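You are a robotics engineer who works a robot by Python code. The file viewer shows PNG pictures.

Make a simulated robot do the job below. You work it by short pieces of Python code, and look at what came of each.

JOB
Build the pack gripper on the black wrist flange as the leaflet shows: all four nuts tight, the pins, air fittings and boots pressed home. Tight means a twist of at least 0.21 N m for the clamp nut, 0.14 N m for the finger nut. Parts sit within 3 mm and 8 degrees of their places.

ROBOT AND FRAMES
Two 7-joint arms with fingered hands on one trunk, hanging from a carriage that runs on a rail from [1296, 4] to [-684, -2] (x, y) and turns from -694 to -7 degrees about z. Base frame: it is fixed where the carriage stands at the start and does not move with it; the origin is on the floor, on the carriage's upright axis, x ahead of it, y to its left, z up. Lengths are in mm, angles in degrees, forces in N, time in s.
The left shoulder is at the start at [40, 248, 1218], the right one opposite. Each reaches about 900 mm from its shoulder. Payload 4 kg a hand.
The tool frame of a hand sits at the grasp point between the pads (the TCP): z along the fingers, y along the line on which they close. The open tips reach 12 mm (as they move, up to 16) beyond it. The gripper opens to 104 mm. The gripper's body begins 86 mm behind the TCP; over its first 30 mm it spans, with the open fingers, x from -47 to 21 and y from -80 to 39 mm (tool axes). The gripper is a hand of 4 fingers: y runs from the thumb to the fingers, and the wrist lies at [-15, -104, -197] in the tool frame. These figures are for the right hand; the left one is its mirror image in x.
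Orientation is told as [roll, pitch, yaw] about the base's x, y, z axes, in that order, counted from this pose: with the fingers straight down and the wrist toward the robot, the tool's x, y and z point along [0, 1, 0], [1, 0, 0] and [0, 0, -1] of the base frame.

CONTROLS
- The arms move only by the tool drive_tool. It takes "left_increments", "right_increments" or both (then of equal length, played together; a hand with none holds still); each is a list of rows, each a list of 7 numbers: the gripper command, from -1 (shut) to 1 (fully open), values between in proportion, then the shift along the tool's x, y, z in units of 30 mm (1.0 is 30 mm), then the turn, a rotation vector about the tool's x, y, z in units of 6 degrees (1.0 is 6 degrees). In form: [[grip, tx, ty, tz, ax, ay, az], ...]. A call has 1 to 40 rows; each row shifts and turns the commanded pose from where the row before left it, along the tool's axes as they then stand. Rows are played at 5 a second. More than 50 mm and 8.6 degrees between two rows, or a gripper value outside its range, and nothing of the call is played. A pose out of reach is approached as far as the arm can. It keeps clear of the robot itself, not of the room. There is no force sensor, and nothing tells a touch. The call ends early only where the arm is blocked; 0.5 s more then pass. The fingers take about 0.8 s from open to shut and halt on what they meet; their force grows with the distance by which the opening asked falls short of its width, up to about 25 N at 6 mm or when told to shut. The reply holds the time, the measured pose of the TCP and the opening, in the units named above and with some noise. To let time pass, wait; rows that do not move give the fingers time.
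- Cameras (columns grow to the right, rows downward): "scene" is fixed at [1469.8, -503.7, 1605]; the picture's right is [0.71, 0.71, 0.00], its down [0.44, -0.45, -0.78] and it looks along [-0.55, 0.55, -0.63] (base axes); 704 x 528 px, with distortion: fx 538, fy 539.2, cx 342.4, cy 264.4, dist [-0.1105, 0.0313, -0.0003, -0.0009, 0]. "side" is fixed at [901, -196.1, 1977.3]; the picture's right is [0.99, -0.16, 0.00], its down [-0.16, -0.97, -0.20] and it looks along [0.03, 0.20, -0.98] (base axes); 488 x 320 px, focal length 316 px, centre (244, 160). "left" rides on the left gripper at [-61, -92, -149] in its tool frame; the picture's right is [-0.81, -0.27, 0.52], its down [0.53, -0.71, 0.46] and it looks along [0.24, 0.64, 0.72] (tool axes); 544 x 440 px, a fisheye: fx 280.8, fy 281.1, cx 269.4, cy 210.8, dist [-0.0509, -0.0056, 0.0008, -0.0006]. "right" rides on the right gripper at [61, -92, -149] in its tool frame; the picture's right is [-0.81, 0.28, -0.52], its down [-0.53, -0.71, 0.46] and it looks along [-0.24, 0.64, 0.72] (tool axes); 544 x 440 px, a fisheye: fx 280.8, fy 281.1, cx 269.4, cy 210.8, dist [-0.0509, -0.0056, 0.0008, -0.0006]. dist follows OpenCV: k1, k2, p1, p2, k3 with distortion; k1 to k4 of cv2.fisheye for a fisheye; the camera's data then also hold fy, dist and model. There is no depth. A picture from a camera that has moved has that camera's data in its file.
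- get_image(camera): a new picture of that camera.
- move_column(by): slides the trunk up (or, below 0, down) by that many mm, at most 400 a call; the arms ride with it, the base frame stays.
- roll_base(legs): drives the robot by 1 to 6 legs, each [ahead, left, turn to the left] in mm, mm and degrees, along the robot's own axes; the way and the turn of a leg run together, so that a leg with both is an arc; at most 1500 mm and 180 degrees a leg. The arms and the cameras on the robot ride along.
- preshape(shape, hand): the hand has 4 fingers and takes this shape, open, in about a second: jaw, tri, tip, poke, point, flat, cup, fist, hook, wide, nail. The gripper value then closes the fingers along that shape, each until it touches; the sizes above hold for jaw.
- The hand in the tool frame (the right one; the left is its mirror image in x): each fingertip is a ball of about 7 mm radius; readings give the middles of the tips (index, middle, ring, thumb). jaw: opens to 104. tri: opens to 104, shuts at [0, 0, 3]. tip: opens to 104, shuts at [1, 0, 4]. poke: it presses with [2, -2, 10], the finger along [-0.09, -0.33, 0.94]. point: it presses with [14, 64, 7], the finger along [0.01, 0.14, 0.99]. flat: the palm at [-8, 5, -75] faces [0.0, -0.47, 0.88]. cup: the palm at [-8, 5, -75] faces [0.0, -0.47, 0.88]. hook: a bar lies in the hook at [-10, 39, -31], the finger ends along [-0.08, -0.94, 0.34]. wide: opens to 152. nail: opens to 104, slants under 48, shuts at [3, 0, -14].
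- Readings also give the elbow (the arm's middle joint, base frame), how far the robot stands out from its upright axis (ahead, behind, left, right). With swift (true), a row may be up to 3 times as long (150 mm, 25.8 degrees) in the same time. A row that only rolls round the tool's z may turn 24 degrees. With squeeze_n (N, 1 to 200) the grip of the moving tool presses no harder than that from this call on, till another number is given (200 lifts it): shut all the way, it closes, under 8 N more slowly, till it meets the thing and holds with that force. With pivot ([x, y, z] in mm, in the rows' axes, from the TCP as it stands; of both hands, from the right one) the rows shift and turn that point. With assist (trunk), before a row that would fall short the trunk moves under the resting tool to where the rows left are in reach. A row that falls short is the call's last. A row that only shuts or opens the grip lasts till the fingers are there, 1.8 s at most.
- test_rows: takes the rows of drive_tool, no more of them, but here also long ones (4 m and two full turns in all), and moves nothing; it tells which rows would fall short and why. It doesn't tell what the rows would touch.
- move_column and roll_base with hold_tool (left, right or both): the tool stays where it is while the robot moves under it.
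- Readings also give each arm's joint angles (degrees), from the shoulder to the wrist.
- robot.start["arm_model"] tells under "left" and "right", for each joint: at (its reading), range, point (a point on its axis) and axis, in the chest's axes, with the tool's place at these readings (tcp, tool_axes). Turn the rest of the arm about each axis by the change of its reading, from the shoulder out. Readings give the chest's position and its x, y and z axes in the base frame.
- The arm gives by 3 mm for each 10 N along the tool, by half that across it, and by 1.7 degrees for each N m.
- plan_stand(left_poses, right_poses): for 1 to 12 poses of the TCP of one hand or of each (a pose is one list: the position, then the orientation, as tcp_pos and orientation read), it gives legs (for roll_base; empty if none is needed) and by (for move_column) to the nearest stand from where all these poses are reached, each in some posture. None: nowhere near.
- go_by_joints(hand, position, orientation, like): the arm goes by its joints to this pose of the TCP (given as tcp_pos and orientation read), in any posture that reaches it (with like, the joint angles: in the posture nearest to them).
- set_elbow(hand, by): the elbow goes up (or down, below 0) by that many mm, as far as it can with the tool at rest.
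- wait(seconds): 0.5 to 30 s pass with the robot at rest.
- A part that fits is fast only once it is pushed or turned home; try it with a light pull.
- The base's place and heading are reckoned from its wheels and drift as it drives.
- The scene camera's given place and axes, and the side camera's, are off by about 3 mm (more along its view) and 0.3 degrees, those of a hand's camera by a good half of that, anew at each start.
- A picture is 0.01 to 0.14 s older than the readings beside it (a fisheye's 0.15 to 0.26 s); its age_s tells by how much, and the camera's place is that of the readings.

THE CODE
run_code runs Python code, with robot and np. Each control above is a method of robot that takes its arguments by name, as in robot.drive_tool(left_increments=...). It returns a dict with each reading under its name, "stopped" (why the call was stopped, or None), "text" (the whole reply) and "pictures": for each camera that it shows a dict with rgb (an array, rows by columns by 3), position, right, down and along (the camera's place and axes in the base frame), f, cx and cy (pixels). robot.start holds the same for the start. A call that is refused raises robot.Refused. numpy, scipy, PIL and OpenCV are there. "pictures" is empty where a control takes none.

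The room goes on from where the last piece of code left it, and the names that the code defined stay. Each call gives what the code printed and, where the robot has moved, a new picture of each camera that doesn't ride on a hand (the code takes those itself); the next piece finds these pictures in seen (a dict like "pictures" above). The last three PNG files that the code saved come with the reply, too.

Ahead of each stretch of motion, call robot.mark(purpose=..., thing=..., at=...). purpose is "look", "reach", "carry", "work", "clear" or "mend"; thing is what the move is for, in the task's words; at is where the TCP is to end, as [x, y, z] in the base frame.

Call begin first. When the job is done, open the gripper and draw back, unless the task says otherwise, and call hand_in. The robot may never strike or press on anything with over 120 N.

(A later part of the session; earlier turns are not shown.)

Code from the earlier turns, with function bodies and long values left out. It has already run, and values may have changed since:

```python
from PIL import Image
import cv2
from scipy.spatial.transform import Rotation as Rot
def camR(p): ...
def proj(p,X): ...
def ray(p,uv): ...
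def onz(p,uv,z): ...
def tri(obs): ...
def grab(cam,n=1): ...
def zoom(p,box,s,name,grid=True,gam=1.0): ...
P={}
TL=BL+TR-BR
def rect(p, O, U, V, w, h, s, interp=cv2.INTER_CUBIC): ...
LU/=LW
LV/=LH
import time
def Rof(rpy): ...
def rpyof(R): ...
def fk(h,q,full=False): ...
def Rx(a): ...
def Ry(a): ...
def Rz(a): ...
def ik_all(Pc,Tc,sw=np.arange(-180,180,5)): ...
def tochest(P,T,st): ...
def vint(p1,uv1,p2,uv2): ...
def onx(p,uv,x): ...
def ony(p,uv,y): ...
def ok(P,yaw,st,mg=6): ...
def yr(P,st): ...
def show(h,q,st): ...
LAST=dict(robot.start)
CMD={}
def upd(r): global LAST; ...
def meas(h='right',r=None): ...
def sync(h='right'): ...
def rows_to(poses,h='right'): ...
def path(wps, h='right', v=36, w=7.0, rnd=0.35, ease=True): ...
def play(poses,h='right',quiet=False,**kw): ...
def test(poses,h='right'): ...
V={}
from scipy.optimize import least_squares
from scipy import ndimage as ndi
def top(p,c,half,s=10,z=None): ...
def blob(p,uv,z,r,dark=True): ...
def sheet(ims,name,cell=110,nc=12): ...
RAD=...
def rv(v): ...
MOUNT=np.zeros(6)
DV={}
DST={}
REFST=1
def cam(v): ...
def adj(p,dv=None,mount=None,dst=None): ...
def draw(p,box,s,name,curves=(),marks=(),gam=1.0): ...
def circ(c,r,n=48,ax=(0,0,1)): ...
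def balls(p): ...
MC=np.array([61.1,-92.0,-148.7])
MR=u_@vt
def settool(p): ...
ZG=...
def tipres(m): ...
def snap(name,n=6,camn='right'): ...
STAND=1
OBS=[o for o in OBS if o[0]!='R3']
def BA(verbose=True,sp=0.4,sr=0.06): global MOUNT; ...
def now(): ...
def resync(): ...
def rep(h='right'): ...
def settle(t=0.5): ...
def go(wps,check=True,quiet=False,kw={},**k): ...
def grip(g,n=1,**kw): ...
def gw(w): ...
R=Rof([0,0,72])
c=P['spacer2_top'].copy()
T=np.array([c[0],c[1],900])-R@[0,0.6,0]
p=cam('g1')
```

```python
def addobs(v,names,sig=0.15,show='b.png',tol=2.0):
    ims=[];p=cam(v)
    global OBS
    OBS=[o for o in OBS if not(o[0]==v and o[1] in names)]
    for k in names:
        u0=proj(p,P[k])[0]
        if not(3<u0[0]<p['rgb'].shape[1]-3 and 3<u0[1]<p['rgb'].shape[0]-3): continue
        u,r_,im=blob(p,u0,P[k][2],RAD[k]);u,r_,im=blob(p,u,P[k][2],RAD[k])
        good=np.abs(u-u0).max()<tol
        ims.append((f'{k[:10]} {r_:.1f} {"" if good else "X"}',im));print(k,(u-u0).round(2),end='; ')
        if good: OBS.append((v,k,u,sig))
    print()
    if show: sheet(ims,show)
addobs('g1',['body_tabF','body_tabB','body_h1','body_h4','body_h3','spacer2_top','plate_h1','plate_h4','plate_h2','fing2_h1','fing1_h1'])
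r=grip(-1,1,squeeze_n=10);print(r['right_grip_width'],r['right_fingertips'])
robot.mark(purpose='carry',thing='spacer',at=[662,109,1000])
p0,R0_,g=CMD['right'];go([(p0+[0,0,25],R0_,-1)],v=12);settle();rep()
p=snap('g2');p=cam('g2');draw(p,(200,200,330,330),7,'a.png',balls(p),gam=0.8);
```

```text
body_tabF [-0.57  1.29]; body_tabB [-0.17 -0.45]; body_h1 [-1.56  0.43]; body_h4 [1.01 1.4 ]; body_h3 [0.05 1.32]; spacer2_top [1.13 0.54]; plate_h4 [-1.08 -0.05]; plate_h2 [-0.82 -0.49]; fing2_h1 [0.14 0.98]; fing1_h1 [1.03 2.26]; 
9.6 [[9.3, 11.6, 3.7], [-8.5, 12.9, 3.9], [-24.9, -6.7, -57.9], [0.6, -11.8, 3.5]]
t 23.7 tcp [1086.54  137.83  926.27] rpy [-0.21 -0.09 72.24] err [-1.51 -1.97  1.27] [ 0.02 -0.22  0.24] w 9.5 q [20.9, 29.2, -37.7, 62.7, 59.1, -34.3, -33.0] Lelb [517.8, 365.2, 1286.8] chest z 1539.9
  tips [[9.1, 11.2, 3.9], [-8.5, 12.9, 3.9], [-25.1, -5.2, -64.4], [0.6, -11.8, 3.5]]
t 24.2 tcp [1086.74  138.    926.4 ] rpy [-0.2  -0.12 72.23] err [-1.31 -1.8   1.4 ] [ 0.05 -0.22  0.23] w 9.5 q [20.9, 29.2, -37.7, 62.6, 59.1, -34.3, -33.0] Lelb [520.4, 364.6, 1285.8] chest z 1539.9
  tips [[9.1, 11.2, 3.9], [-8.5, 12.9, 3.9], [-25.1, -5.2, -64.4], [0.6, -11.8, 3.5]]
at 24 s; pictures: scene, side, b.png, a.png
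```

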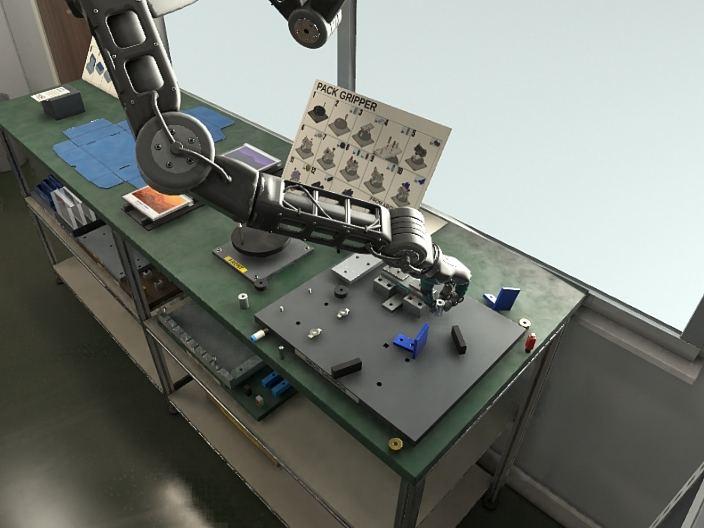

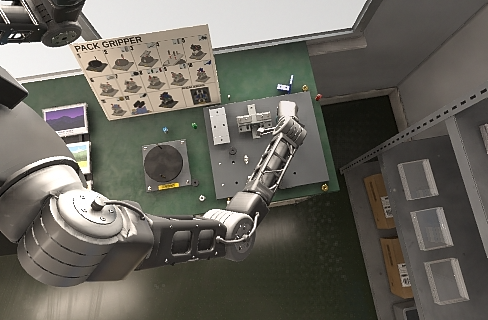

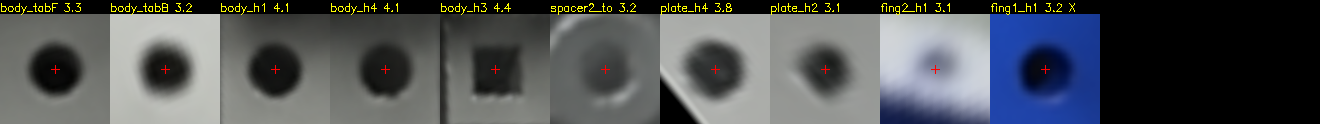

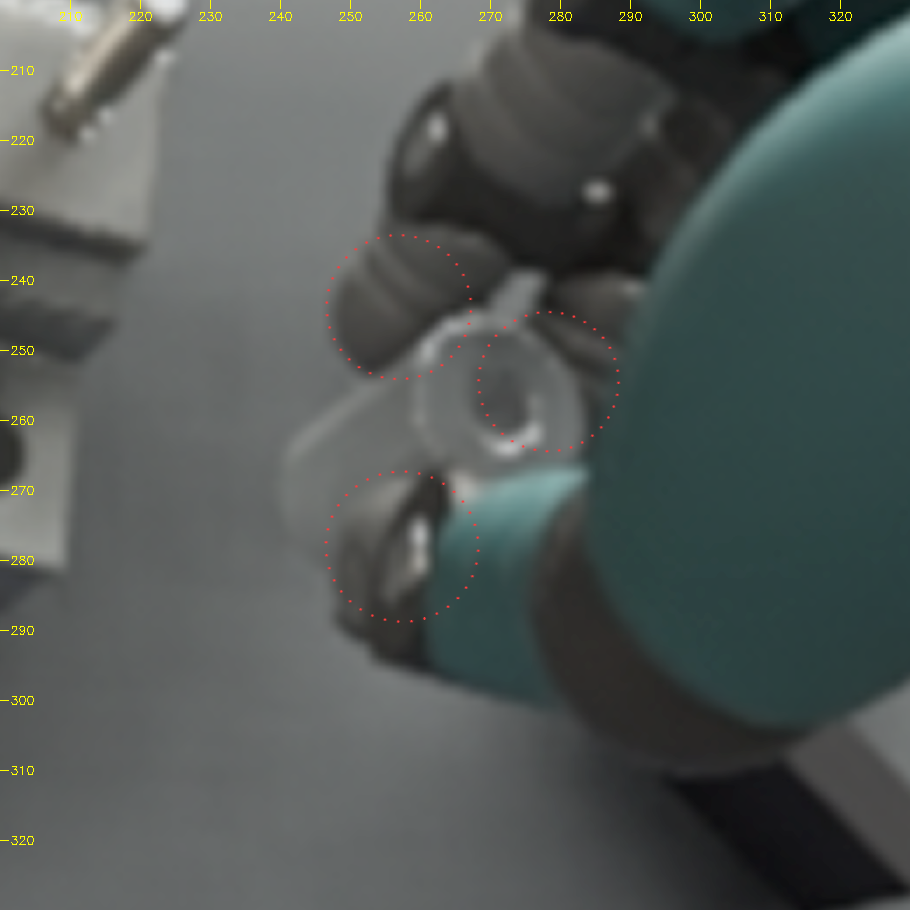

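```python
u,_,_=blob(cam('g1'),proj(cam('g1'),P['fing1_h1'])[0]+[1,2.2],P['fing1_h1'][2],3);OBS.append(('g1','fing1_h1',u,0.15))
for k in BA(): print(k,P[k],end=' | ')
p0,R,g=CMD['right']
robot.mark(purpose='carry',thing='spacer',at=[662,108,1012])
go([(p0+[-25,-5,75],R,-1),([900,115,1025],Rof([0,0,68]),-1),([700,106,1025],Rof([0,0,62]),-1),([662,107,1012],Rof([0,0,60]),-1)],v=40,quiet=True);settle();rep()
p=snap('h1');zoom(p,(0,0,544,440),2.5,'a.png');
```

```text
mount [-0.06  0.56  0.72 -0.2  -0.02 -0.03] stands {0: array([ 4.06, -1.79, -0.09])} cost 48.3 tips [-0.56  0.96  0.32 -0.77]
D [-0.56  0.15 -1.49 -0.09  0.1  -0.02] n 16 rms 0.13 worst plate_h3 0.3
R1 [ 0.04 -0.04  0.17  0.03 -0.01 -0.01] n 15 rms 0.13 worst plate_h2 0.27
R2 [ 3.82 -8.99 -0.83 -0.1  -0.1  -0.76] n 14 rms 0.25 worst body_h3 0.68
R4 [ 0.01 -0.52  0.43 -0.09  0.02  0.  ] n 15 rms 0.09 worst fing2_h2 0.22
S [-2.07  3.12  0.09  0.17 -0.03  0.07] n 20 rms 0.11 worst plate_h3 0.28
g1 [-0.03  0.59 -0.57  0.05 -0.04  0.  ] n 10 rms 0.11 worst fing2_h1 0.22
plate_h2 [871.83 213.2  897.76] | plate_h3 [855.44 161.25 897.75] | plate_h4 [887.73 161.51 897.73] | body_tabF [996.3  110.06 887.79] | body_tabB [995.93 213.62 887.84] | body_h1 [945.21 134.39 904.95] | body_h3 [1022.88  134.86  904.9 ] | body_h4 [1047.14  134.87  904.94] | spacer2_top [1087.84  139.67  907.71] | fing1_h1 [1071.26   52.49  886.93] | fing2_h1 [1117.9   283.12  873.72] | fing2_h2 [1139.62  276.46  873.78] | hole3 [1056.62   27.78  879.49] | hole4 [1106.28   28.08  879.48] | plate_h1 [871.63 109.27 897.73] | body_h2 [969.27 134.61 904.94] | spacer1_top [774.33 -81.49 889.13] | hole1 [900.17 -47.6  879.48] | hole2 [899.84  27.26 879.48] | hole5 [1106.69  -47.19  879.48] | nut1 [756.34 -23.14 878.12] | nut2 [903.93  65.13 895.81] | t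 27.9 tcp [ 659.01  105.56 1012.04] rpy [ 0.08 -0.02 60.28] err [-2.99 -1.44  0.04] [0.06 0.06 0.28] w 8.7 q [-36.3, 18.6, -43.7, 122.6, -31.0, -51.1, 30.9] Lelb [517.1, 363.3, 1289.8] chest z 1539.9
  tips [[9.1, 11.2, 3.9], [-8.4, 10.5, 4.1], [-25.1, -3.9, -66.0], [0.6, -11.8, 3.5]]
at 28 s; pictures: scene, side, a.png
```

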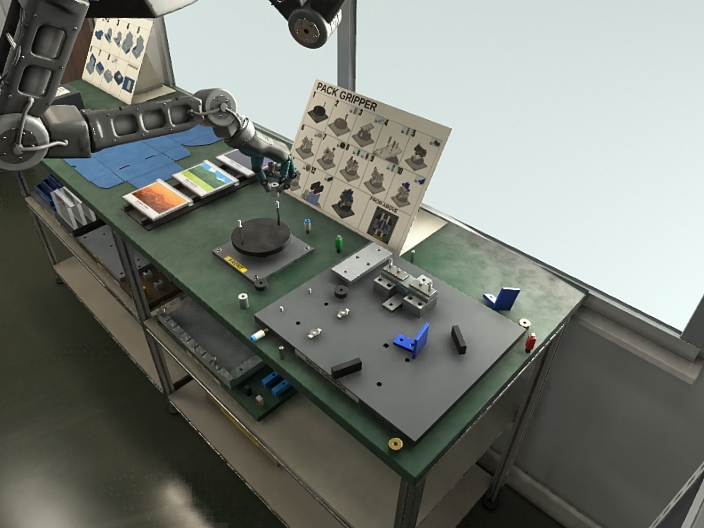

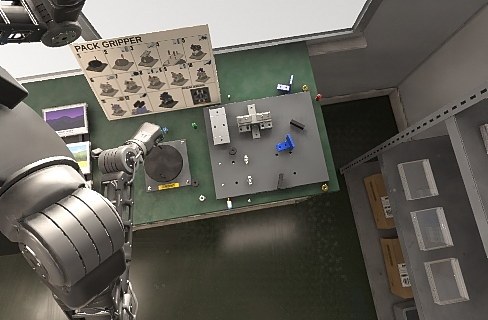

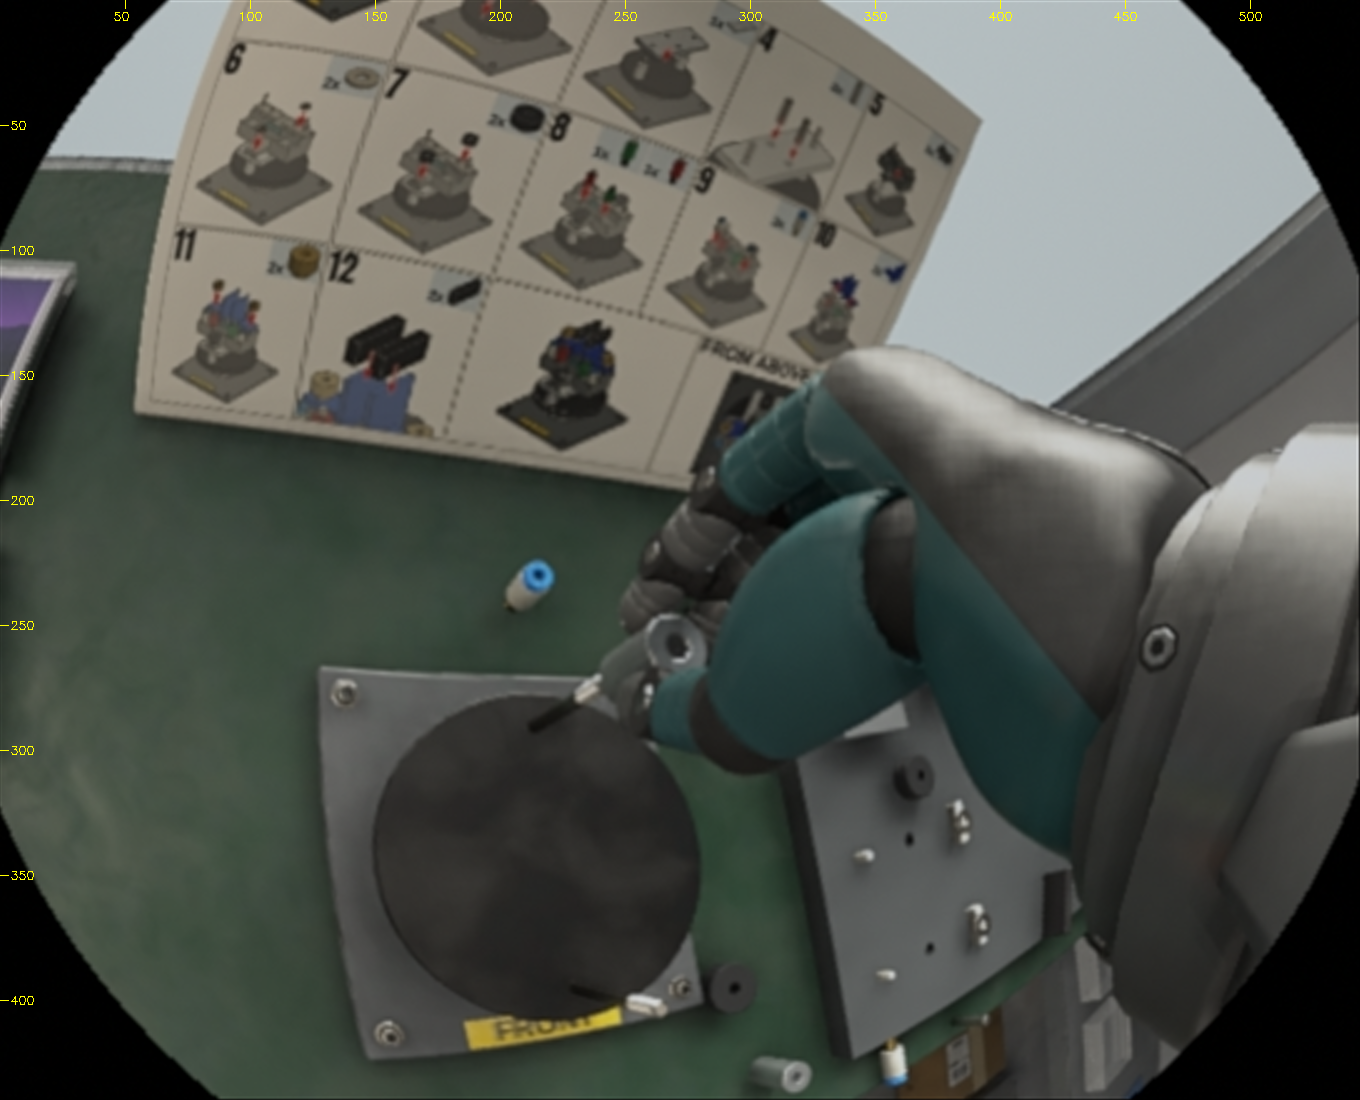

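```python
addobs('h1',['hole1','hole2','nut1','nut2','spacer1_top'],show=None,tol=3)
p=cam('h1')
Image.fromarray(rect(p,TL+LV*40+[3,-2,2],LU,LV,420,260,3.6)).save('a.png')
zoom(p,(120,210,310,435),5.5,'b.png',gam=0.7);zoom(p,(200,230,300,310),12,'c.png',gam=0.7);
```

```text
hole1 [-0.99 -0.02]; hole2 [-1.23 -0.22]; nut1 [-1.95  0.18]; nut2 [-1.33 -0.19]; spacer1_top [-1.53  0.56];
at 28 s; pictures: a.png, b.png, c.png
```

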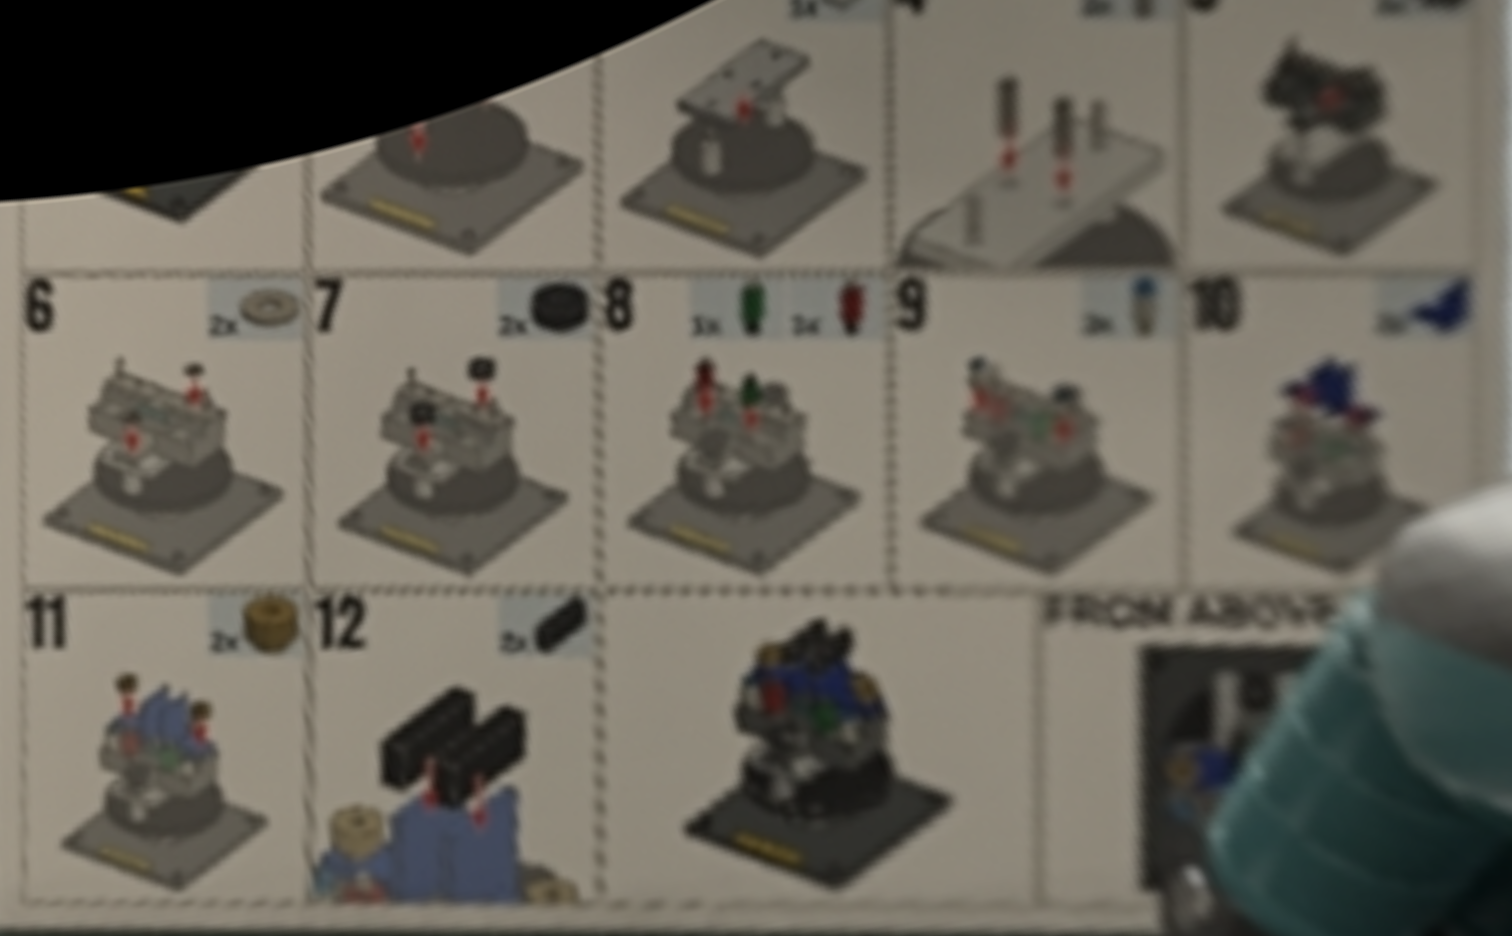

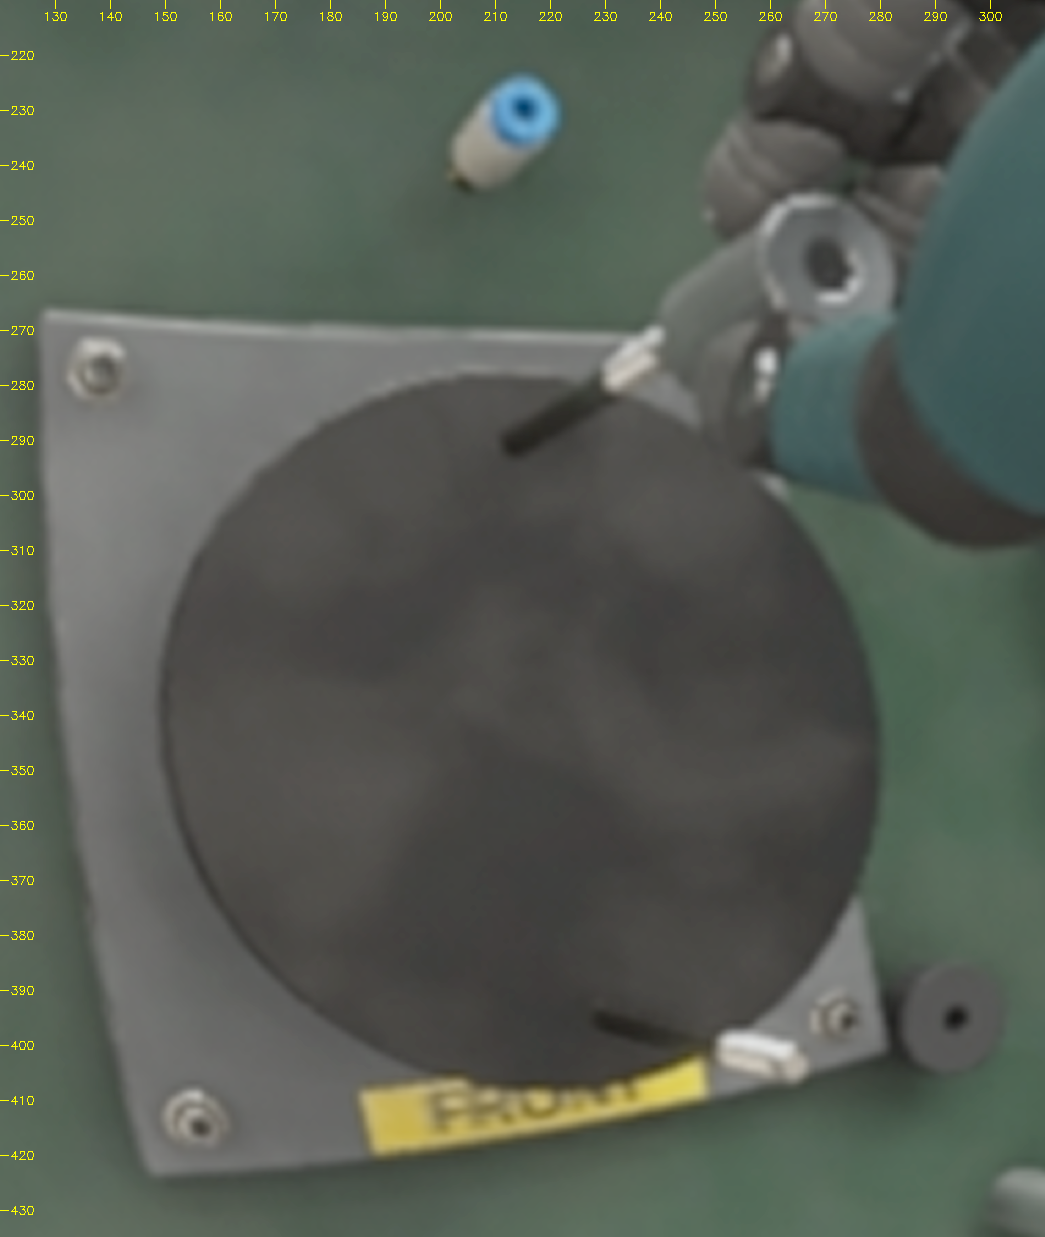

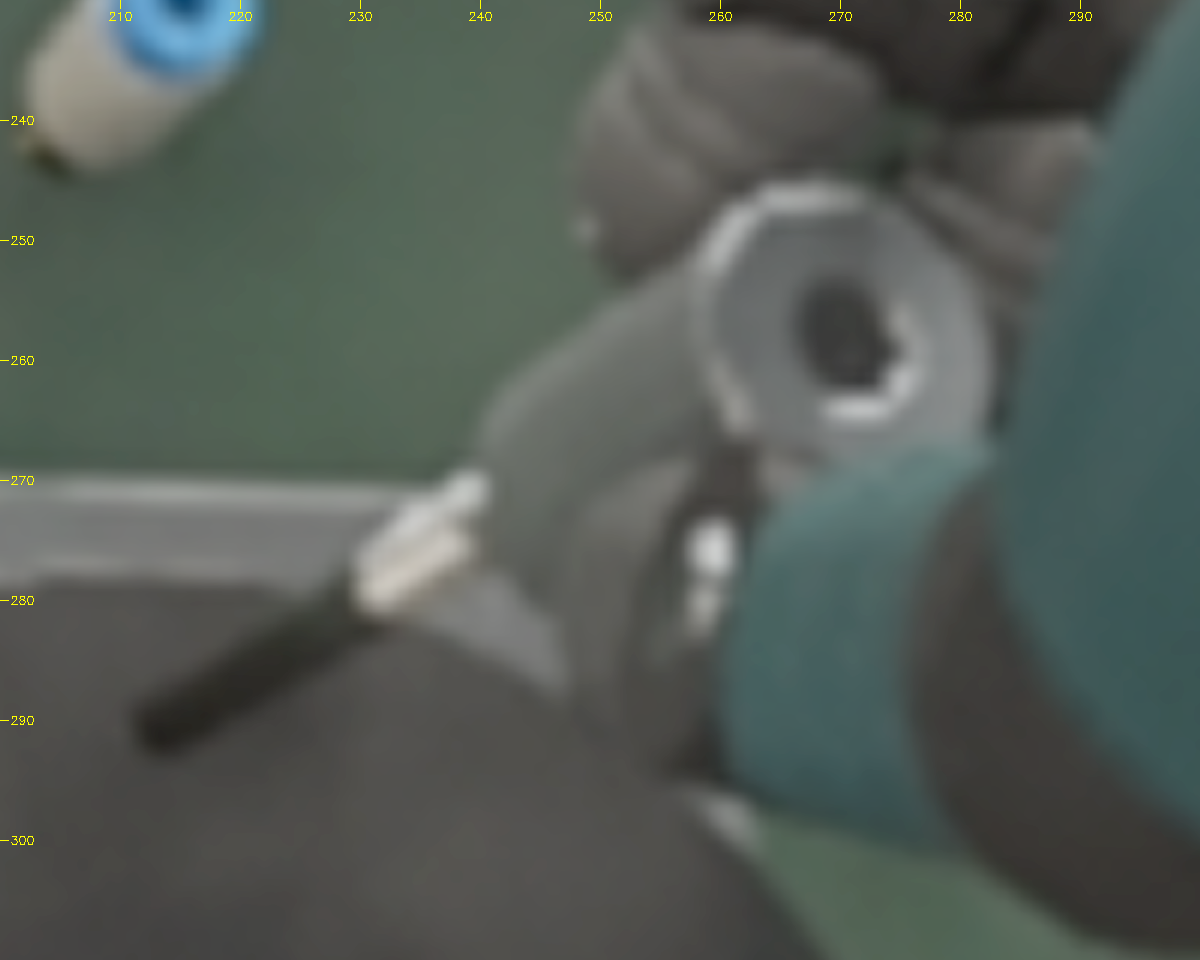

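```python
def edges(p,X,N,rng=2.5,pol=0,thr=1.5,ch=None):
    # X points, N outward 3D offsets; returns image points of edges, normals, strength. pol=+1: brighter outside
    X=np.asarray(X,float);u=proj(p,X)
    T=np.gradient(u,axis=0);T/=np.linalg.norm(T,axis=1)[:,None];n=np.stack([T[:,1],-T[:,0]],1)
    sg=np.sign(((proj(p,X+N*0.5)-u)*n).sum(1));n*=sg[:,None]
    t=np.arange(-rng-0.75,rng+0.76,0.125);im=p['rgb'].astype(np.float32)
    pr=0
    for a in(-0.7,0,0.7):
        Q=u[:,None]+t[None,:,None]*n[:,None]+a*T[:,None]
        pr=pr+np.stack([ndi.map_coordinates(im[...,k],[Q[...,1],Q[...,0]],order=3,mode='nearest') for k in range(3)],-1)/3
    g=(pr[:,8:]-pr[:,:-8]);tt=t[4:-4]
    if ch is not None: G=g@np.array(ch,float)
    elif pol==0: G=np.linalg.norm(g,axis=2)/np.sqrt(3)
    else: G=pol*g.mean(2)
    G=ndi.gaussian_filter1d(G,2,axis=1);i=G.argmax(1);s=G[np.arange(len(i)),i];okk=(i>0)&(i<len(tt)-1)&(s>thr)
    i=np.clip(i,1,len(tt)-2);a,b,c=[G[np.arange(len(i)),i+k] for k in(-1,0,1)];d=tt[i]+0.125*0.5*(a-c)/np.minimum(a-2*b+c,-1e-6)
    okk&=(u[:,0]>2)&(u[:,0]<im.shape[1]-3)&(u[:,1]>2)&(u[:,1]<im.shape[0]-3)
    return u+d[:,None]*n,n,okk
def fit(views,model,x0,sig,rng=(3,1.5,1.2),masks={},verbose=True,s0=0.25):
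    # model(x,p) -> list of (X,N,opts)
    x0=np.array(x0,float);x=x0.copy();sig=np.array(sig,float)
    for rg in rng:
        E=[]
        for vi,p in enumerate(views):
            for X,N,o in model(x,p):
                e,n,okk=edges(p,X,N,rg,**o)
                for poly in masks.get(vi,[]):
                    okk&=np.array([cv2.pointPolygonTest(np.array(poly,np.float32),(float(a),float(b)),False)<0 for a,b in e])
                E.append((e,n,okk))
        def f(x,raw=False):
            r=[];j=0
            for p in views:
                for X,N,o in model(x,p):
                    e,n,okk=E[j];j+=1;r.append((((proj(p,X)-e)*n).sum(1))[okk])
            if raw: return r
            r=np.concatenate(r)/s0;return np.concatenate([0.5*r/(1+(r/1.5)**2)**0.35,(x-x0)/sig])
        s=least_squares(f,x,x_scale=np.minimum(sig,1));x=s.x
    r=f(x,True);sd=np.sqrt(np.diag(np.linalg.inv(s.jac.T@s.jac)))
    if verbose: print('fit',x,'sd',sd,'n',[len(a) for a in r],'med|r|',[round(float(np.median(np.abs(a))),2) if len(a) else None for a in r])
    fit.E=E;return x
def arc(c,r,a0=0,a1=360,n=60,R=np.eye(3),**o):
    t=np.radians(np.linspace(a0,a1,n));N=np.stack([np.cos(t),np.sin(t),0*t],1)@R.T;return (np.array(c,float)+r*N,N,o)
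def seg(A,B,N,n=20,**o):
    t=np.linspace(0,1,n)[:,None];return (np.array(A,float)*(1-t)+np.array(B,float)*t,np.tile(np.array(N,float),(n,1)),o)
def sil(p,A,B,r,n=14,sides=(1,-1),**o):
    A=np.array(A,float);B=np.array(B,float);a=(B-A)/np.linalg.norm(B-A);v=p['position']-A;v-=a*(a@v);d=np.linalg.norm(v);v/=d;w=np.cross(a,v);out=[]
    for s in sides:
        N=s*w*np.sqrt(1-(r/d)**2)+v*r/d;out.append(seg(A+r*N,B+r*N,N,n,**o))
    return out
def showfit(p,model,x,box,s,name,gam=0.7,extra=()):
    return draw(p,box,s,name,[c[0] for c in model(x,p)]+list(extra),gam=gam)
# disc
def mdisc(x,p): return [arc(x[:3],x[3],n=160)]
hand_mask=[(228,262),(245,225),(262,190),(330,135),(544,160),(544,440),(430,440),(425,350),(370,280),(312,312),(258,303),(244,292)]
vs=[cam('h1'),cam('R1'),cam('S')]
for i,p in enumerate(vs): zoom(p,[(120,250,310,435),(5,150,145,295),(205,190,320,295)][i],4,f'v{i}.png',gam=0.7)
xd=fit(vs,mdisc,[662,56,913,66],[5,5,5,5],masks={0:[hand_mask]})
ims=[showfit(p,mdisc,xd,b,s,'t.png') for p,b,s in zip(vs,[(120,250,310,435),(5,150,145,295),(205,190,320,295)],[4,5,7])]
h=min(i.shape[0] for i in ims);Image.fromarray(np.hstack([i[:h] for i in ims])).save('a.png')
import os
for i in range(3): os.remove(f'v{i}.png')
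os.remove('t.png')
```

```text
fit [660.08  56.19 912.34  65.46] sd [0.09 0.08 0.13 0.06] n [118, 75, 154] med|r| [0.13, 0.62, 0.14]
at 28 s; pictures: none, as the robot has not moved
```

View /workdir/runs/start0/a.png

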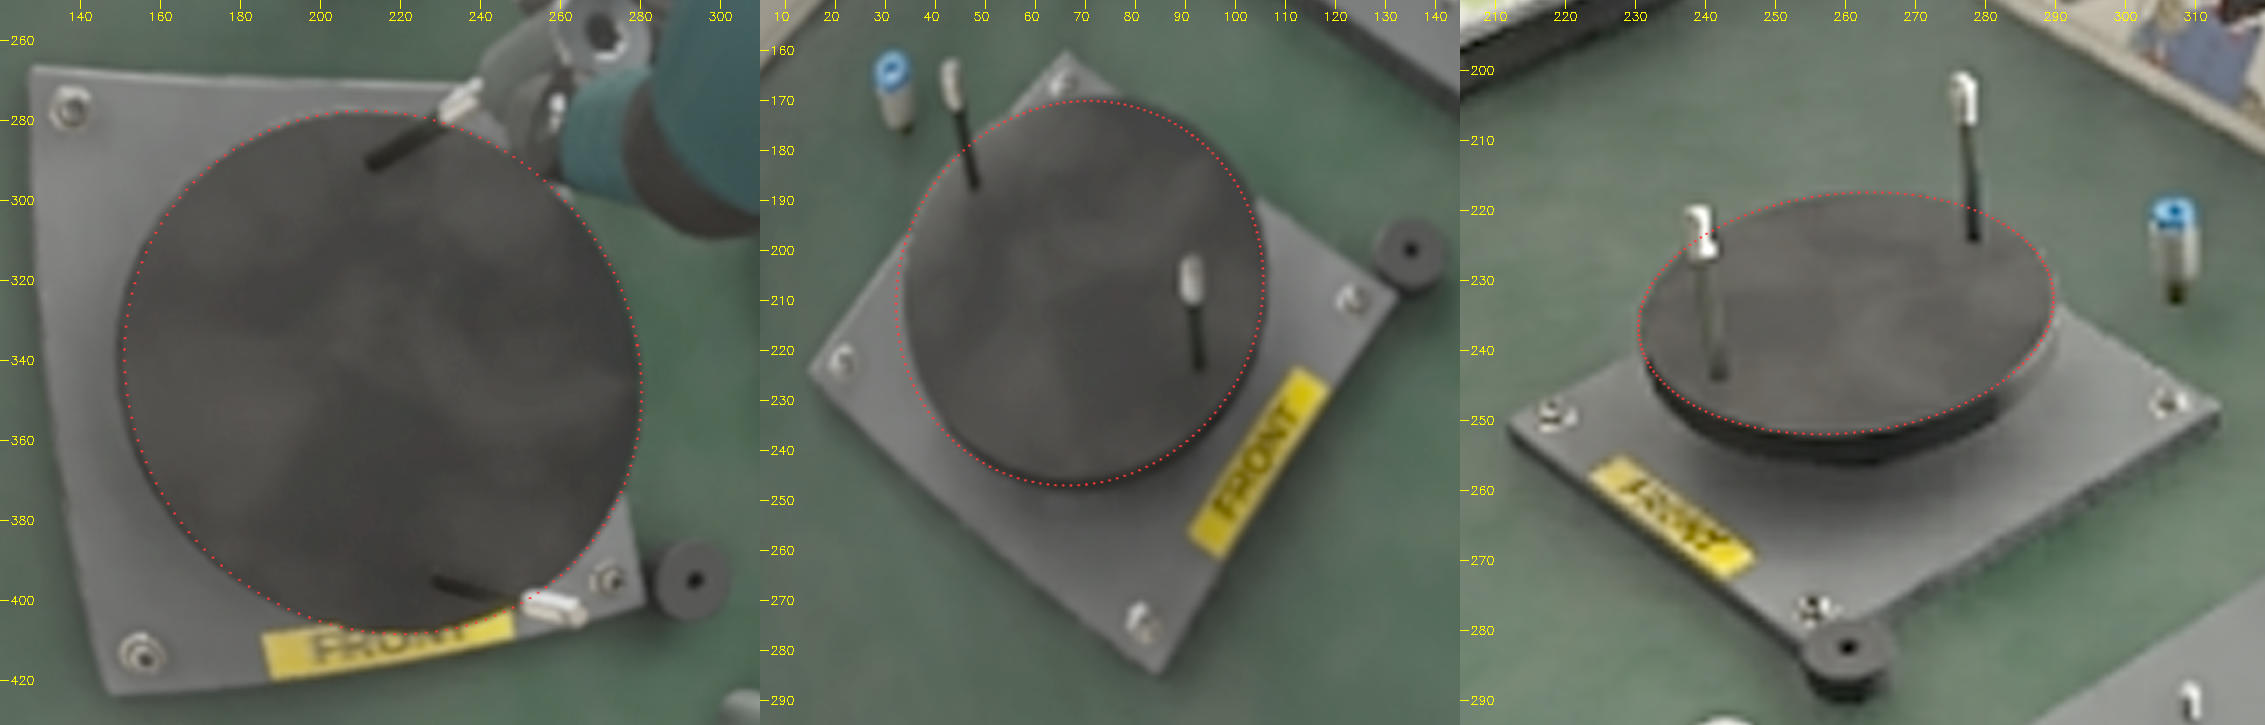

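```python
def mflange(x,p,studs=True,disc=True):
    cx,cy,zt,r,th,yaw,hx,hy,zb,sp,rs,zthr,ztop=x;M=Rz(yaw);c=np.array([cx,cy,0]);out=[]
    v=p['position']-c;az=np.degrees(np.arctan2(v[1],v[0]));d=np.hypot(v[0],v[1]);ha=np.degrees(np.arccos(min(r/d,1)))
    if 'az' in p: az,ha=p['az']
    if disc:
        out.append(arc(c+[0,0,zt],r,az+ha+5,az+355-ha,70))
        if ha>15: out.append(arc(c+[0,0,zt-th],r,az-ha+5,az+ha-5,30,pol=1))
        if 'tcp' not in p: out.append(arc(c+[0,0,zt],r,az-ha+25,az+ha-25,30,pol=-1))
    for a,b,N in(((-1,-1),(1,-1),(0,-1,0)),((1,-1),(1,1),(1,0,0)),((1,1),(-1,1),(0,1,0)),((-1,1),(-1,-1),(-1,0,0))):
        A=c+M@[a[0]*hx,a[1]*hy,zb];B=c+M@[b[0]*hx,b[1]*hy,zb]
        out.append(seg(A+0.04*(B-A),B+0.04*(A-B),M@N,30,ch=(-0.5,0,-0.5),thr=4))
    if studs:
      for s in(-1,1):
        b=c+M@[0,s*sp,0];out+=sil(p,b+[0,0,zt+4],b+[0,0,zt+24],rs,10,pol=1)
    return out
def jointfit(vnames,model,x0,sig,masks={},rng=(2.5,1.5,1.2),s0=0.25,sp=0.6,sr=0.1):
    # joint adjustment of point landmarks, view poses and one edge model
    global MOUNT
    x0=np.array(x0,float);xm=x0.copy();sig=np.array(sig,float)
    for rg in rng:
        E={};AZ={}
        for v in vnames:
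            p=cam(v);w=p['position']-[xm[0],xm[1],0];AZ[v]=(np.degrees(np.arctan2(w[1],w[0])),np.degrees(np.arccos(min(xm[3]/np.hypot(w[0],w[1]),1))));p['az']=AZ[v];E[v]=[]
            for X,N,o in model(xm,p):
                e,n,okk=edges(p,X,N,rg,**o)
                for poly in masks.get(v,[]): okk&=np.array([cv2.pointPolygonTest(np.array(poly,np.float32),(float(a),float(b)),False)<0 for a,b in e])
                E[v].append((e,n,okk))
        cnt={}
        for v,k,u,s in OBS: cnt[k]=cnt.get(k,0)+1
        names=[k for k in cnt if cnt[k]>1];O=[o for o in OBS if o[1] in names];views=sorted({o[0] for o in O}|set(vnames))
        sts=sorted({V[v]['stand'] for v in views}-{REFST});nv=len(views);ns=len(sts);idx={k:i for i,k in enumerate(names)};nm=len(xm)
        X0=np.concatenate([MOUNT]+[DV.get(v,np.zeros(6)) for v in views]+[DST.get(s,np.zeros(3)) for s in sts]+[P[k] for k in names]+[xm])
        byv={v:([idx[o[1]] for o in O if o[0]==v],np.array([o[2] for o in O if o[0]==v]),np.array([o[3] for o in O if o[0]==v])) for v in views}
        zg=[[idx[k] for k in g if k in idx] for g in ZG];zg=[g for g in zg if len(g)>1]
        def un(x): return x[:6],x[6:6+6*nv].reshape(-1,6),x[6+6*nv:6+6*nv+3*ns].reshape(-1,3),x[6+6*nv+3*ns:-nm].reshape(-1,3),x[-nm:]
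        RAW={}
        def f(x):
            m,dv,ds,X,y=un(x);r=[];pr=[m/np.array([1.3,1.3,1.6,.15,.15,.15]),(ds/np.array([15,15,1.])).ravel(),tipres(m),(y-x0)/sig]
            for g in zg: pr.append((X[g,2]-X[g,2].mean())/0.1)
            for i,v in enumerate(views):
                p=V[v];hand='tcp' in p;d=ds[sts.index(p['stand'])] if p['stand'] in sts else np.zeros(3)
                c=adj(p,dv[i],m,d);ii,uu,ss=byv[v]
                if len(ii): e=((proj(c,X[ii])-uu)/ss[:,None]).ravel();r.append(e/(1+(e/2.5)**2)**0.25)
                pr.append(dv[i]/(np.array([sp]*3+[sr]*3)*p.get('loose',1) if hand else np.array([3.5,3.5,3.5,.3,.3,.3])))
                if v in E:
                    c['az']=AZ[v];RAW[v]=[((proj(c,XX)-e)*n).sum(1)[okk] for (XX,_,_),(e,n,okk) in zip(model(y,c),E[v])]
                    e=np.concatenate(RAW[v])/s0;r.append(0.5*e/(1+(e/1.5)**2)**0.35)
            return np.concatenate(r+pr)
        s=least_squares(f,X0,max_nfev=15);m,dv,ds,X,xm=un(s.x);MOUNT=m.copy();f(s.x)
        for i,v in enumerate(views): DV[v]=dv[i].copy()
        for i,t in enumerate(sts): DST[t]=ds[i].copy()
        for k in names: P[k]=X[idx[k]].copy()
    print('model',xm,'mount',MOUNT,DST)
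    for v in views: print(v,DV[v],[(len(a),round(float(np.median(a)),2)) for a in RAW.get(v,[]) if len(a)])
    return xm.copy()
MK={'h1':[hand_mask,[(148,280),(235,275),(280,330),(280,378),(255,395),(200,405),(150,380)][:0] or [(0,0),(1,0),(1,1)]]}
t0=time.time()
XF=jointfit(['h1','R1','S'],mflange,[660.5,56,912.5,66,10,0.7,82,82,869,52,2.5,957,973],[5,5,5,3,1.5,2,4,4,4,0.3,0.5,1,1],masks=MK);print(time.time()-t0)
def multi(ims,name):
    h=max(i.shape[0] for i in ims);Image.fromarray(np.hstack([np.pad(i,((0,h-i.shape[0]),(0,0),(0,0))) for i in ims])).save(name)
vs=[cam('h1'),cam('R1'),cam('S')]
multi([showfit(p,mflange,XF,b,s,'a.png') for p,b,s in zip(vs,[(120,250,310,435),(5,150,145,295),(205,190,320,295)],[4,4,5])],'a.png')
```

```text
model [660.6   55.93 911.8   65.69  11.91   0.06  79.89  84.38 870.21  52.15   2.33 957.   973.  ] mount [-0.41  0.44  1.04 -0.25  0.06 -0.07] {0: array([ 0.83, -1.78, -0.07])}
D [ 0.08 -0.62  0.84 -0.09 -0.   -0.04] []
R1 [-0.06 -0.01  0.77  0.01 -0.13 -0.02] [(66, 0.02), (30, -0.07), (30, 0.13), (17, 0.14), (20, -0.33), (30, -0.02), (10, -0.07), (10, 0.25), (10, -0.1), (10, 0.15)]
R2 [ 3.39 -7.96 -0.23 -0.09 -0.05 -0.77] []
R4 [-0.41 -0.41  0.46 -0.16  0.03  0.01] []
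S [ 1.89  0.97  2.58  0.14 -0.09  0.05] [(65, -0.0), (30, 0.05), (30, 0.09), (30, 0.23), (28, -0.22), (16, -0.13), (9, 0.19), (8, -0.08), (10, -0.38), (10, 0.08), (10, -0.05)]
g1 [-0.34  0.58 -0.91  0.07 -0.06  0.01] []
h1 [ 0.73 -0.1  -0.44 -0.12  0.04 -0.05] [(60, 0.06), (30, -0.08), (30, 0.25), (6, -0.03), (18, -0.58), (30, 0.02), (10, -0.06), (10, 1.04), (10, -0.1), (10, 0.02)]
79.44871401786804
at 28 s; pictures: a.png
```

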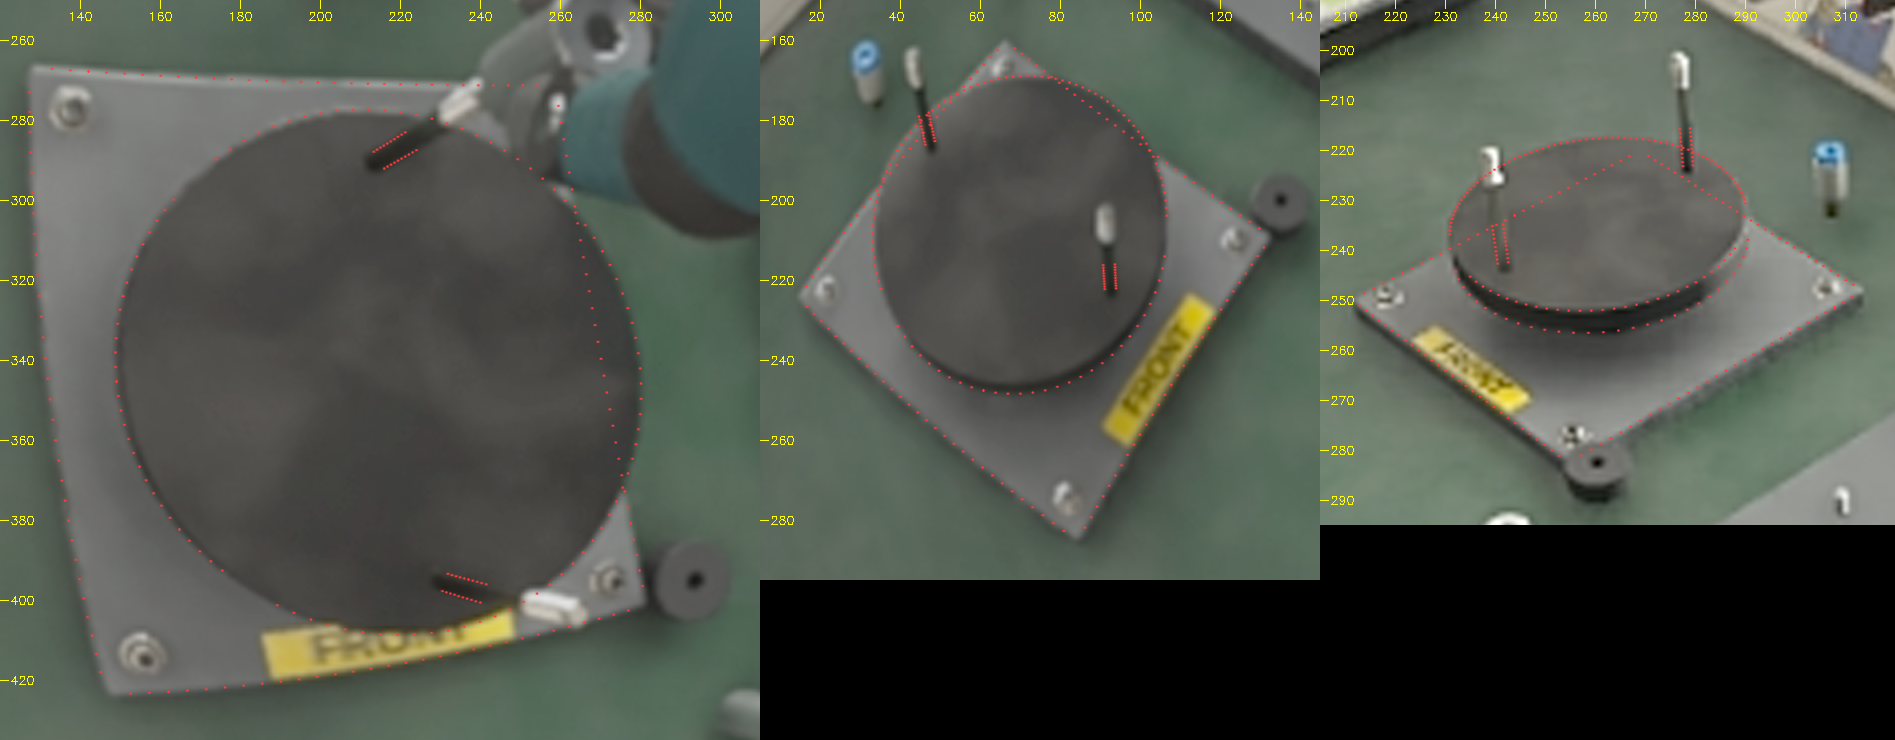

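```python
FC=XF[:2].copy();FY=XF[5]
def F(x,y,z): return np.array([FC[0],FC[1],0])+Rz(FY)@[x,y,z]
for k in ['spacer2_top','spacer1_top','hole1','plate_h1','body_tabF','nut1']: print(k,P[k])
g=cam('g1');print('spacer top in tool before grasp',g['R'].T@(P['spacer2_top']-g['tcp']))
def intool(v):
    p=dict(V[v]);p['position']=MC+MR@MOUNT[:3];p['right'],p['down'],p['along']=(MR@rv(MOUNT[3:])).T;p['tcp']=np.zeros(3);p['R']=np.eye(3);return p
def tilt(a,b): return rv([a,b,0])
def mspacer(x,p):
    c=x[:3];M=tilt(x[3],x[4]);b=c+M@[0,0,28];az=np.degrees(np.arctan2(p['position'][1],p['position'][0]))
    return [arc(c,x[5],0,360,50,M)]+sil(p,c+M@[0,0,6],b,x[5])+[arc(b,x[5],az-85,az+85,20,M)]
thumb=[(246,268),(262,264),(285,264),(290,310),(246,310)]
for v in('g1','g2','h1'):
    p=intool(v);mk=[] if v=='g1' else [thumb,[(245,235),(262,235),(260,251),(250,257)]]
    xs=fit([p],mspacer,[0,1.5,-6.3,0,0,9],[2,2,0.3,2,2,0.1],masks={0:mk},rng=(2,1.2))
    print(v,'top',xs[:3],'bottom',xs[:3]+tilt(xs[3],xs[4])@[0,0,28])
p=cam('h1');T=lambda q:p['tcp']+p['R']@q
a=showfit(intool('h1'),mspacer,xs,(220,235,295,300),11,'a.png')
bt=T(xs[:3]+tilt(xs[3],xs[4])@[0,0,28]);print('tcp true',p['tcp'],'bottom',bt,'stud',F(0,52,973))
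S2=grab('scene',8);V['S2']=dict(S2,stand=0)
def scene(n=8):
    q=grab('scene',n);q['stand']=0;return adj(q,DV['S'])
s=scene();b=draw(s,(255,165,305,230),11,'a.png',[circ(bt,9,24),circ(T(xs[:3]),9,24),circ(F(0,52,973),2.5,10)],gam=0.7)
multi([a,b],'a.png')
```

```text
spacer2_top [1087.99  140.1   906.48]
spacer1_top [773.29 -82.26 887.97]
hole1 [899.76 -47.9  878.2 ]
plate_h1 [870.77 109.68 896.04]
body_tabF [996.05 110.39 886.33]
nut1 [755.12 -23.42 876.55]
spacer top in tool before grasp [-0.45  1.01 -5.67]
fit [-0.06  0.61 -6.27  0.03 -1.39  9.  ] sd [0.15 0.21 0.29 0.39 0.34 0.05] n [46, 14, 11, 19] med|r| [0.16, 0.29, 0.45, 0.17]
g1 top [-0.06  0.61 -6.27] bottom [-0.74  0.59 21.72]
fit [ 0.22  0.91 -6.34  1.11 -1.2   9.07] sd [0.17 0.27 0.29 0.73 0.38 0.07] n [27, 6, 0, 12] med|r| [0.13, 0.07, None, 0.11]
g2 top [ 0.22  0.91 -6.34] bottom [-0.36  0.36 21.64]
fit [ 0.63  0.24 -6.31  0.52 -1.32  9.04] sd [0.19 0.27 0.29 0.76 0.5  0.07] n [26, 7, 0, 11] med|r| [0.11, 0.04, None, 0.21]
h1 top [ 0.63  0.24 -6.31] bottom [-0.01 -0.02 21.68]
tcp true [ 659.73  105.46 1011.6 ] bottom [659.7  105.41 989.92] stud [660.54 107.93 973.  ]
at 28 s; pictures: a.png
```

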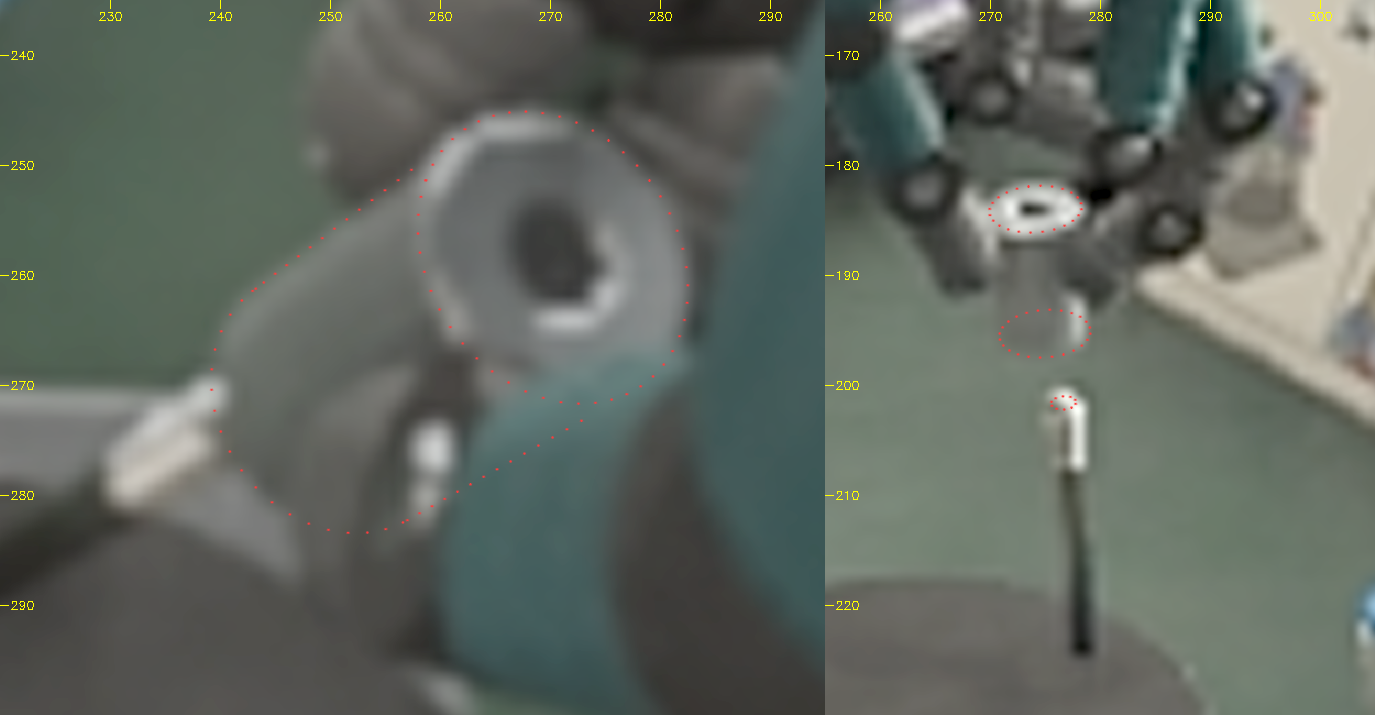

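```python
def inpoly(e,polys):
    m=np.zeros(len(e),bool)
    for poly in polys: m|=np.array([cv2.pointPolygonTest(np.array(poly,np.float32),(float(a),float(b)),False)>=0 for a,b in e])
    return m
def pnp(v,model=None,names=(),masks=None,rng=(2.5,1.3),sp=0.7,sr=0.08,verbose=True):
    masks=[hand_mask] if masks is None else masks
    dv=np.zeros(6);p0=V[v]
    for rg in rng:
        p=adj(p0,dv);E=[];PT=[]
        if model:
            for X,N,o in model(p):
                e,n,okk=edges(p,X,N,rg,**o);okk&=~inpoly(e,masks)
                if okk.any(): E.append((X[okk],e[okk],n[okk]))
        for k in names:
            u0=proj(p,P[k])[0]
            if not(5<u0[0]<539 and 5<u0[1]<435) or inpoly([u0],masks)[0] or np.hypot(u0[0]-269,u0[1]-211)>290: continue
            u,r_,_=blob(p,u0,P[k][2],RAD[k]);u,r_,_=blob(p,u,P[k][2],RAD[k])
            if np.abs(u-u0).max()<rg+0.5: PT.append((P[k],u,k))
        def f(d,raw=False):
            c=adj(p0,d);a=np.concatenate([((proj(c,X)-e)*n).sum(1) for X,e,n in E]) if E else np.zeros(0);b=np.concatenate([proj(c,X)[0]-u for X,u,k in PT]) if PT else np.zeros(0)
            if raw: return a,b
            a=a/0.25;b=b/0.2
            return np.concatenate([0.5*a/(1+(a/1.5)**2)**0.35,b/(1+(b/2.5)**2)**0.25,d/np.array([sp]*3+[sr]*3)])
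        dv=least_squares(f,dv).x
    DV[v]=dv;a,b=f(dv,True);c=cam(v)
    if verbose: print(v,'dv',dv,'edges',len(a),np.median(np.abs(a)).round(2) if len(a) else '','pts',{k:tuple(b[2*i:2*i+2].round(1).tolist()) for i,(X,u,k) in enumerate(PT)},'tcp',c['tcp'],'rpy',rpyof(c['R']))
    return c
MFL=lambda p:mflange(XF,p)
def W(c,q): return c['tcp']+c['R']@np.array(q,float)
def shift(d,dR=None,g=None,v=10,**k):
    p,R,g0=CMD['right'];return go([(p+np.array(d,float),R if dR is None else dR@R,g0 if g is None else g)],v=v,quiet=True,check=False,**k)
held_b=np.array([0.28,0.4,22.3]);held_t=np.array([0.24,0.64,-5.7])
c=cam('h1');d=F(0,52.1,976.5)-W(c,held_b);print(d)
shift(d,v=8);settle();snap('h2');c=pnp('h2',MFL,['hole1','hole2','nut1','nut2'])
xs=fit([intool('h2')],mspacer,[0.6,0.3,-6.3,0,-1,9],[2,2,0.1,2,2,0.1],masks={0:mk+[[(225,265),(241,262),(247,285),(225,290)]]},rng=(2,1.2))
print('bottom-stud',W(c,held_b)-F(0,52.1,973))
a=draw(c,(205,235,295,305),10,'a.png',[circ(W(c,held_b),9),circ(W(c,held_t),9),(circ(F(0,52.1,957),2.5,12),(0,255,0)),(circ(F(0,52.1,912),2.5,12),(0,255,0))],gam=0.7)
s=scene();b=draw(s,(255,170,300,230),12,'a.png',[circ(W(c,held_b),9,24),circ(W(c,held_t),9,24),circ(F(0,52,973),2.5,10)],gam=0.7);multi([a,b],'a.png')
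```

```text
[  0.89   2.12 -12.8 ]
h2 dv [ 0.47 -0.03 -1.59 -0.13  0.05  0.03] edges 212 0.2 pts {'hole1': (-0.0, -0.1), 'hole2': (-0.0, -0.0), 'nut1': (0.0, 0.1), 'nut2': (-0.0, 0.3)} tcp [661.58 106.87 998.6 ] rpy [ 0.04  0.04 60.26]
fit [ 0.74  0.18 -6.3  -0.28 -1.8   9.03] sd [0.14 0.16 0.1  1.12 0.56 0.09] n [27, 7, 0, 2] med|r| [0.09, 0.07, None, 0.09]
bottom-stud [ 0.97 -0.68  3.3 ]
at 29 s; pictures: scene, side, a.png
```

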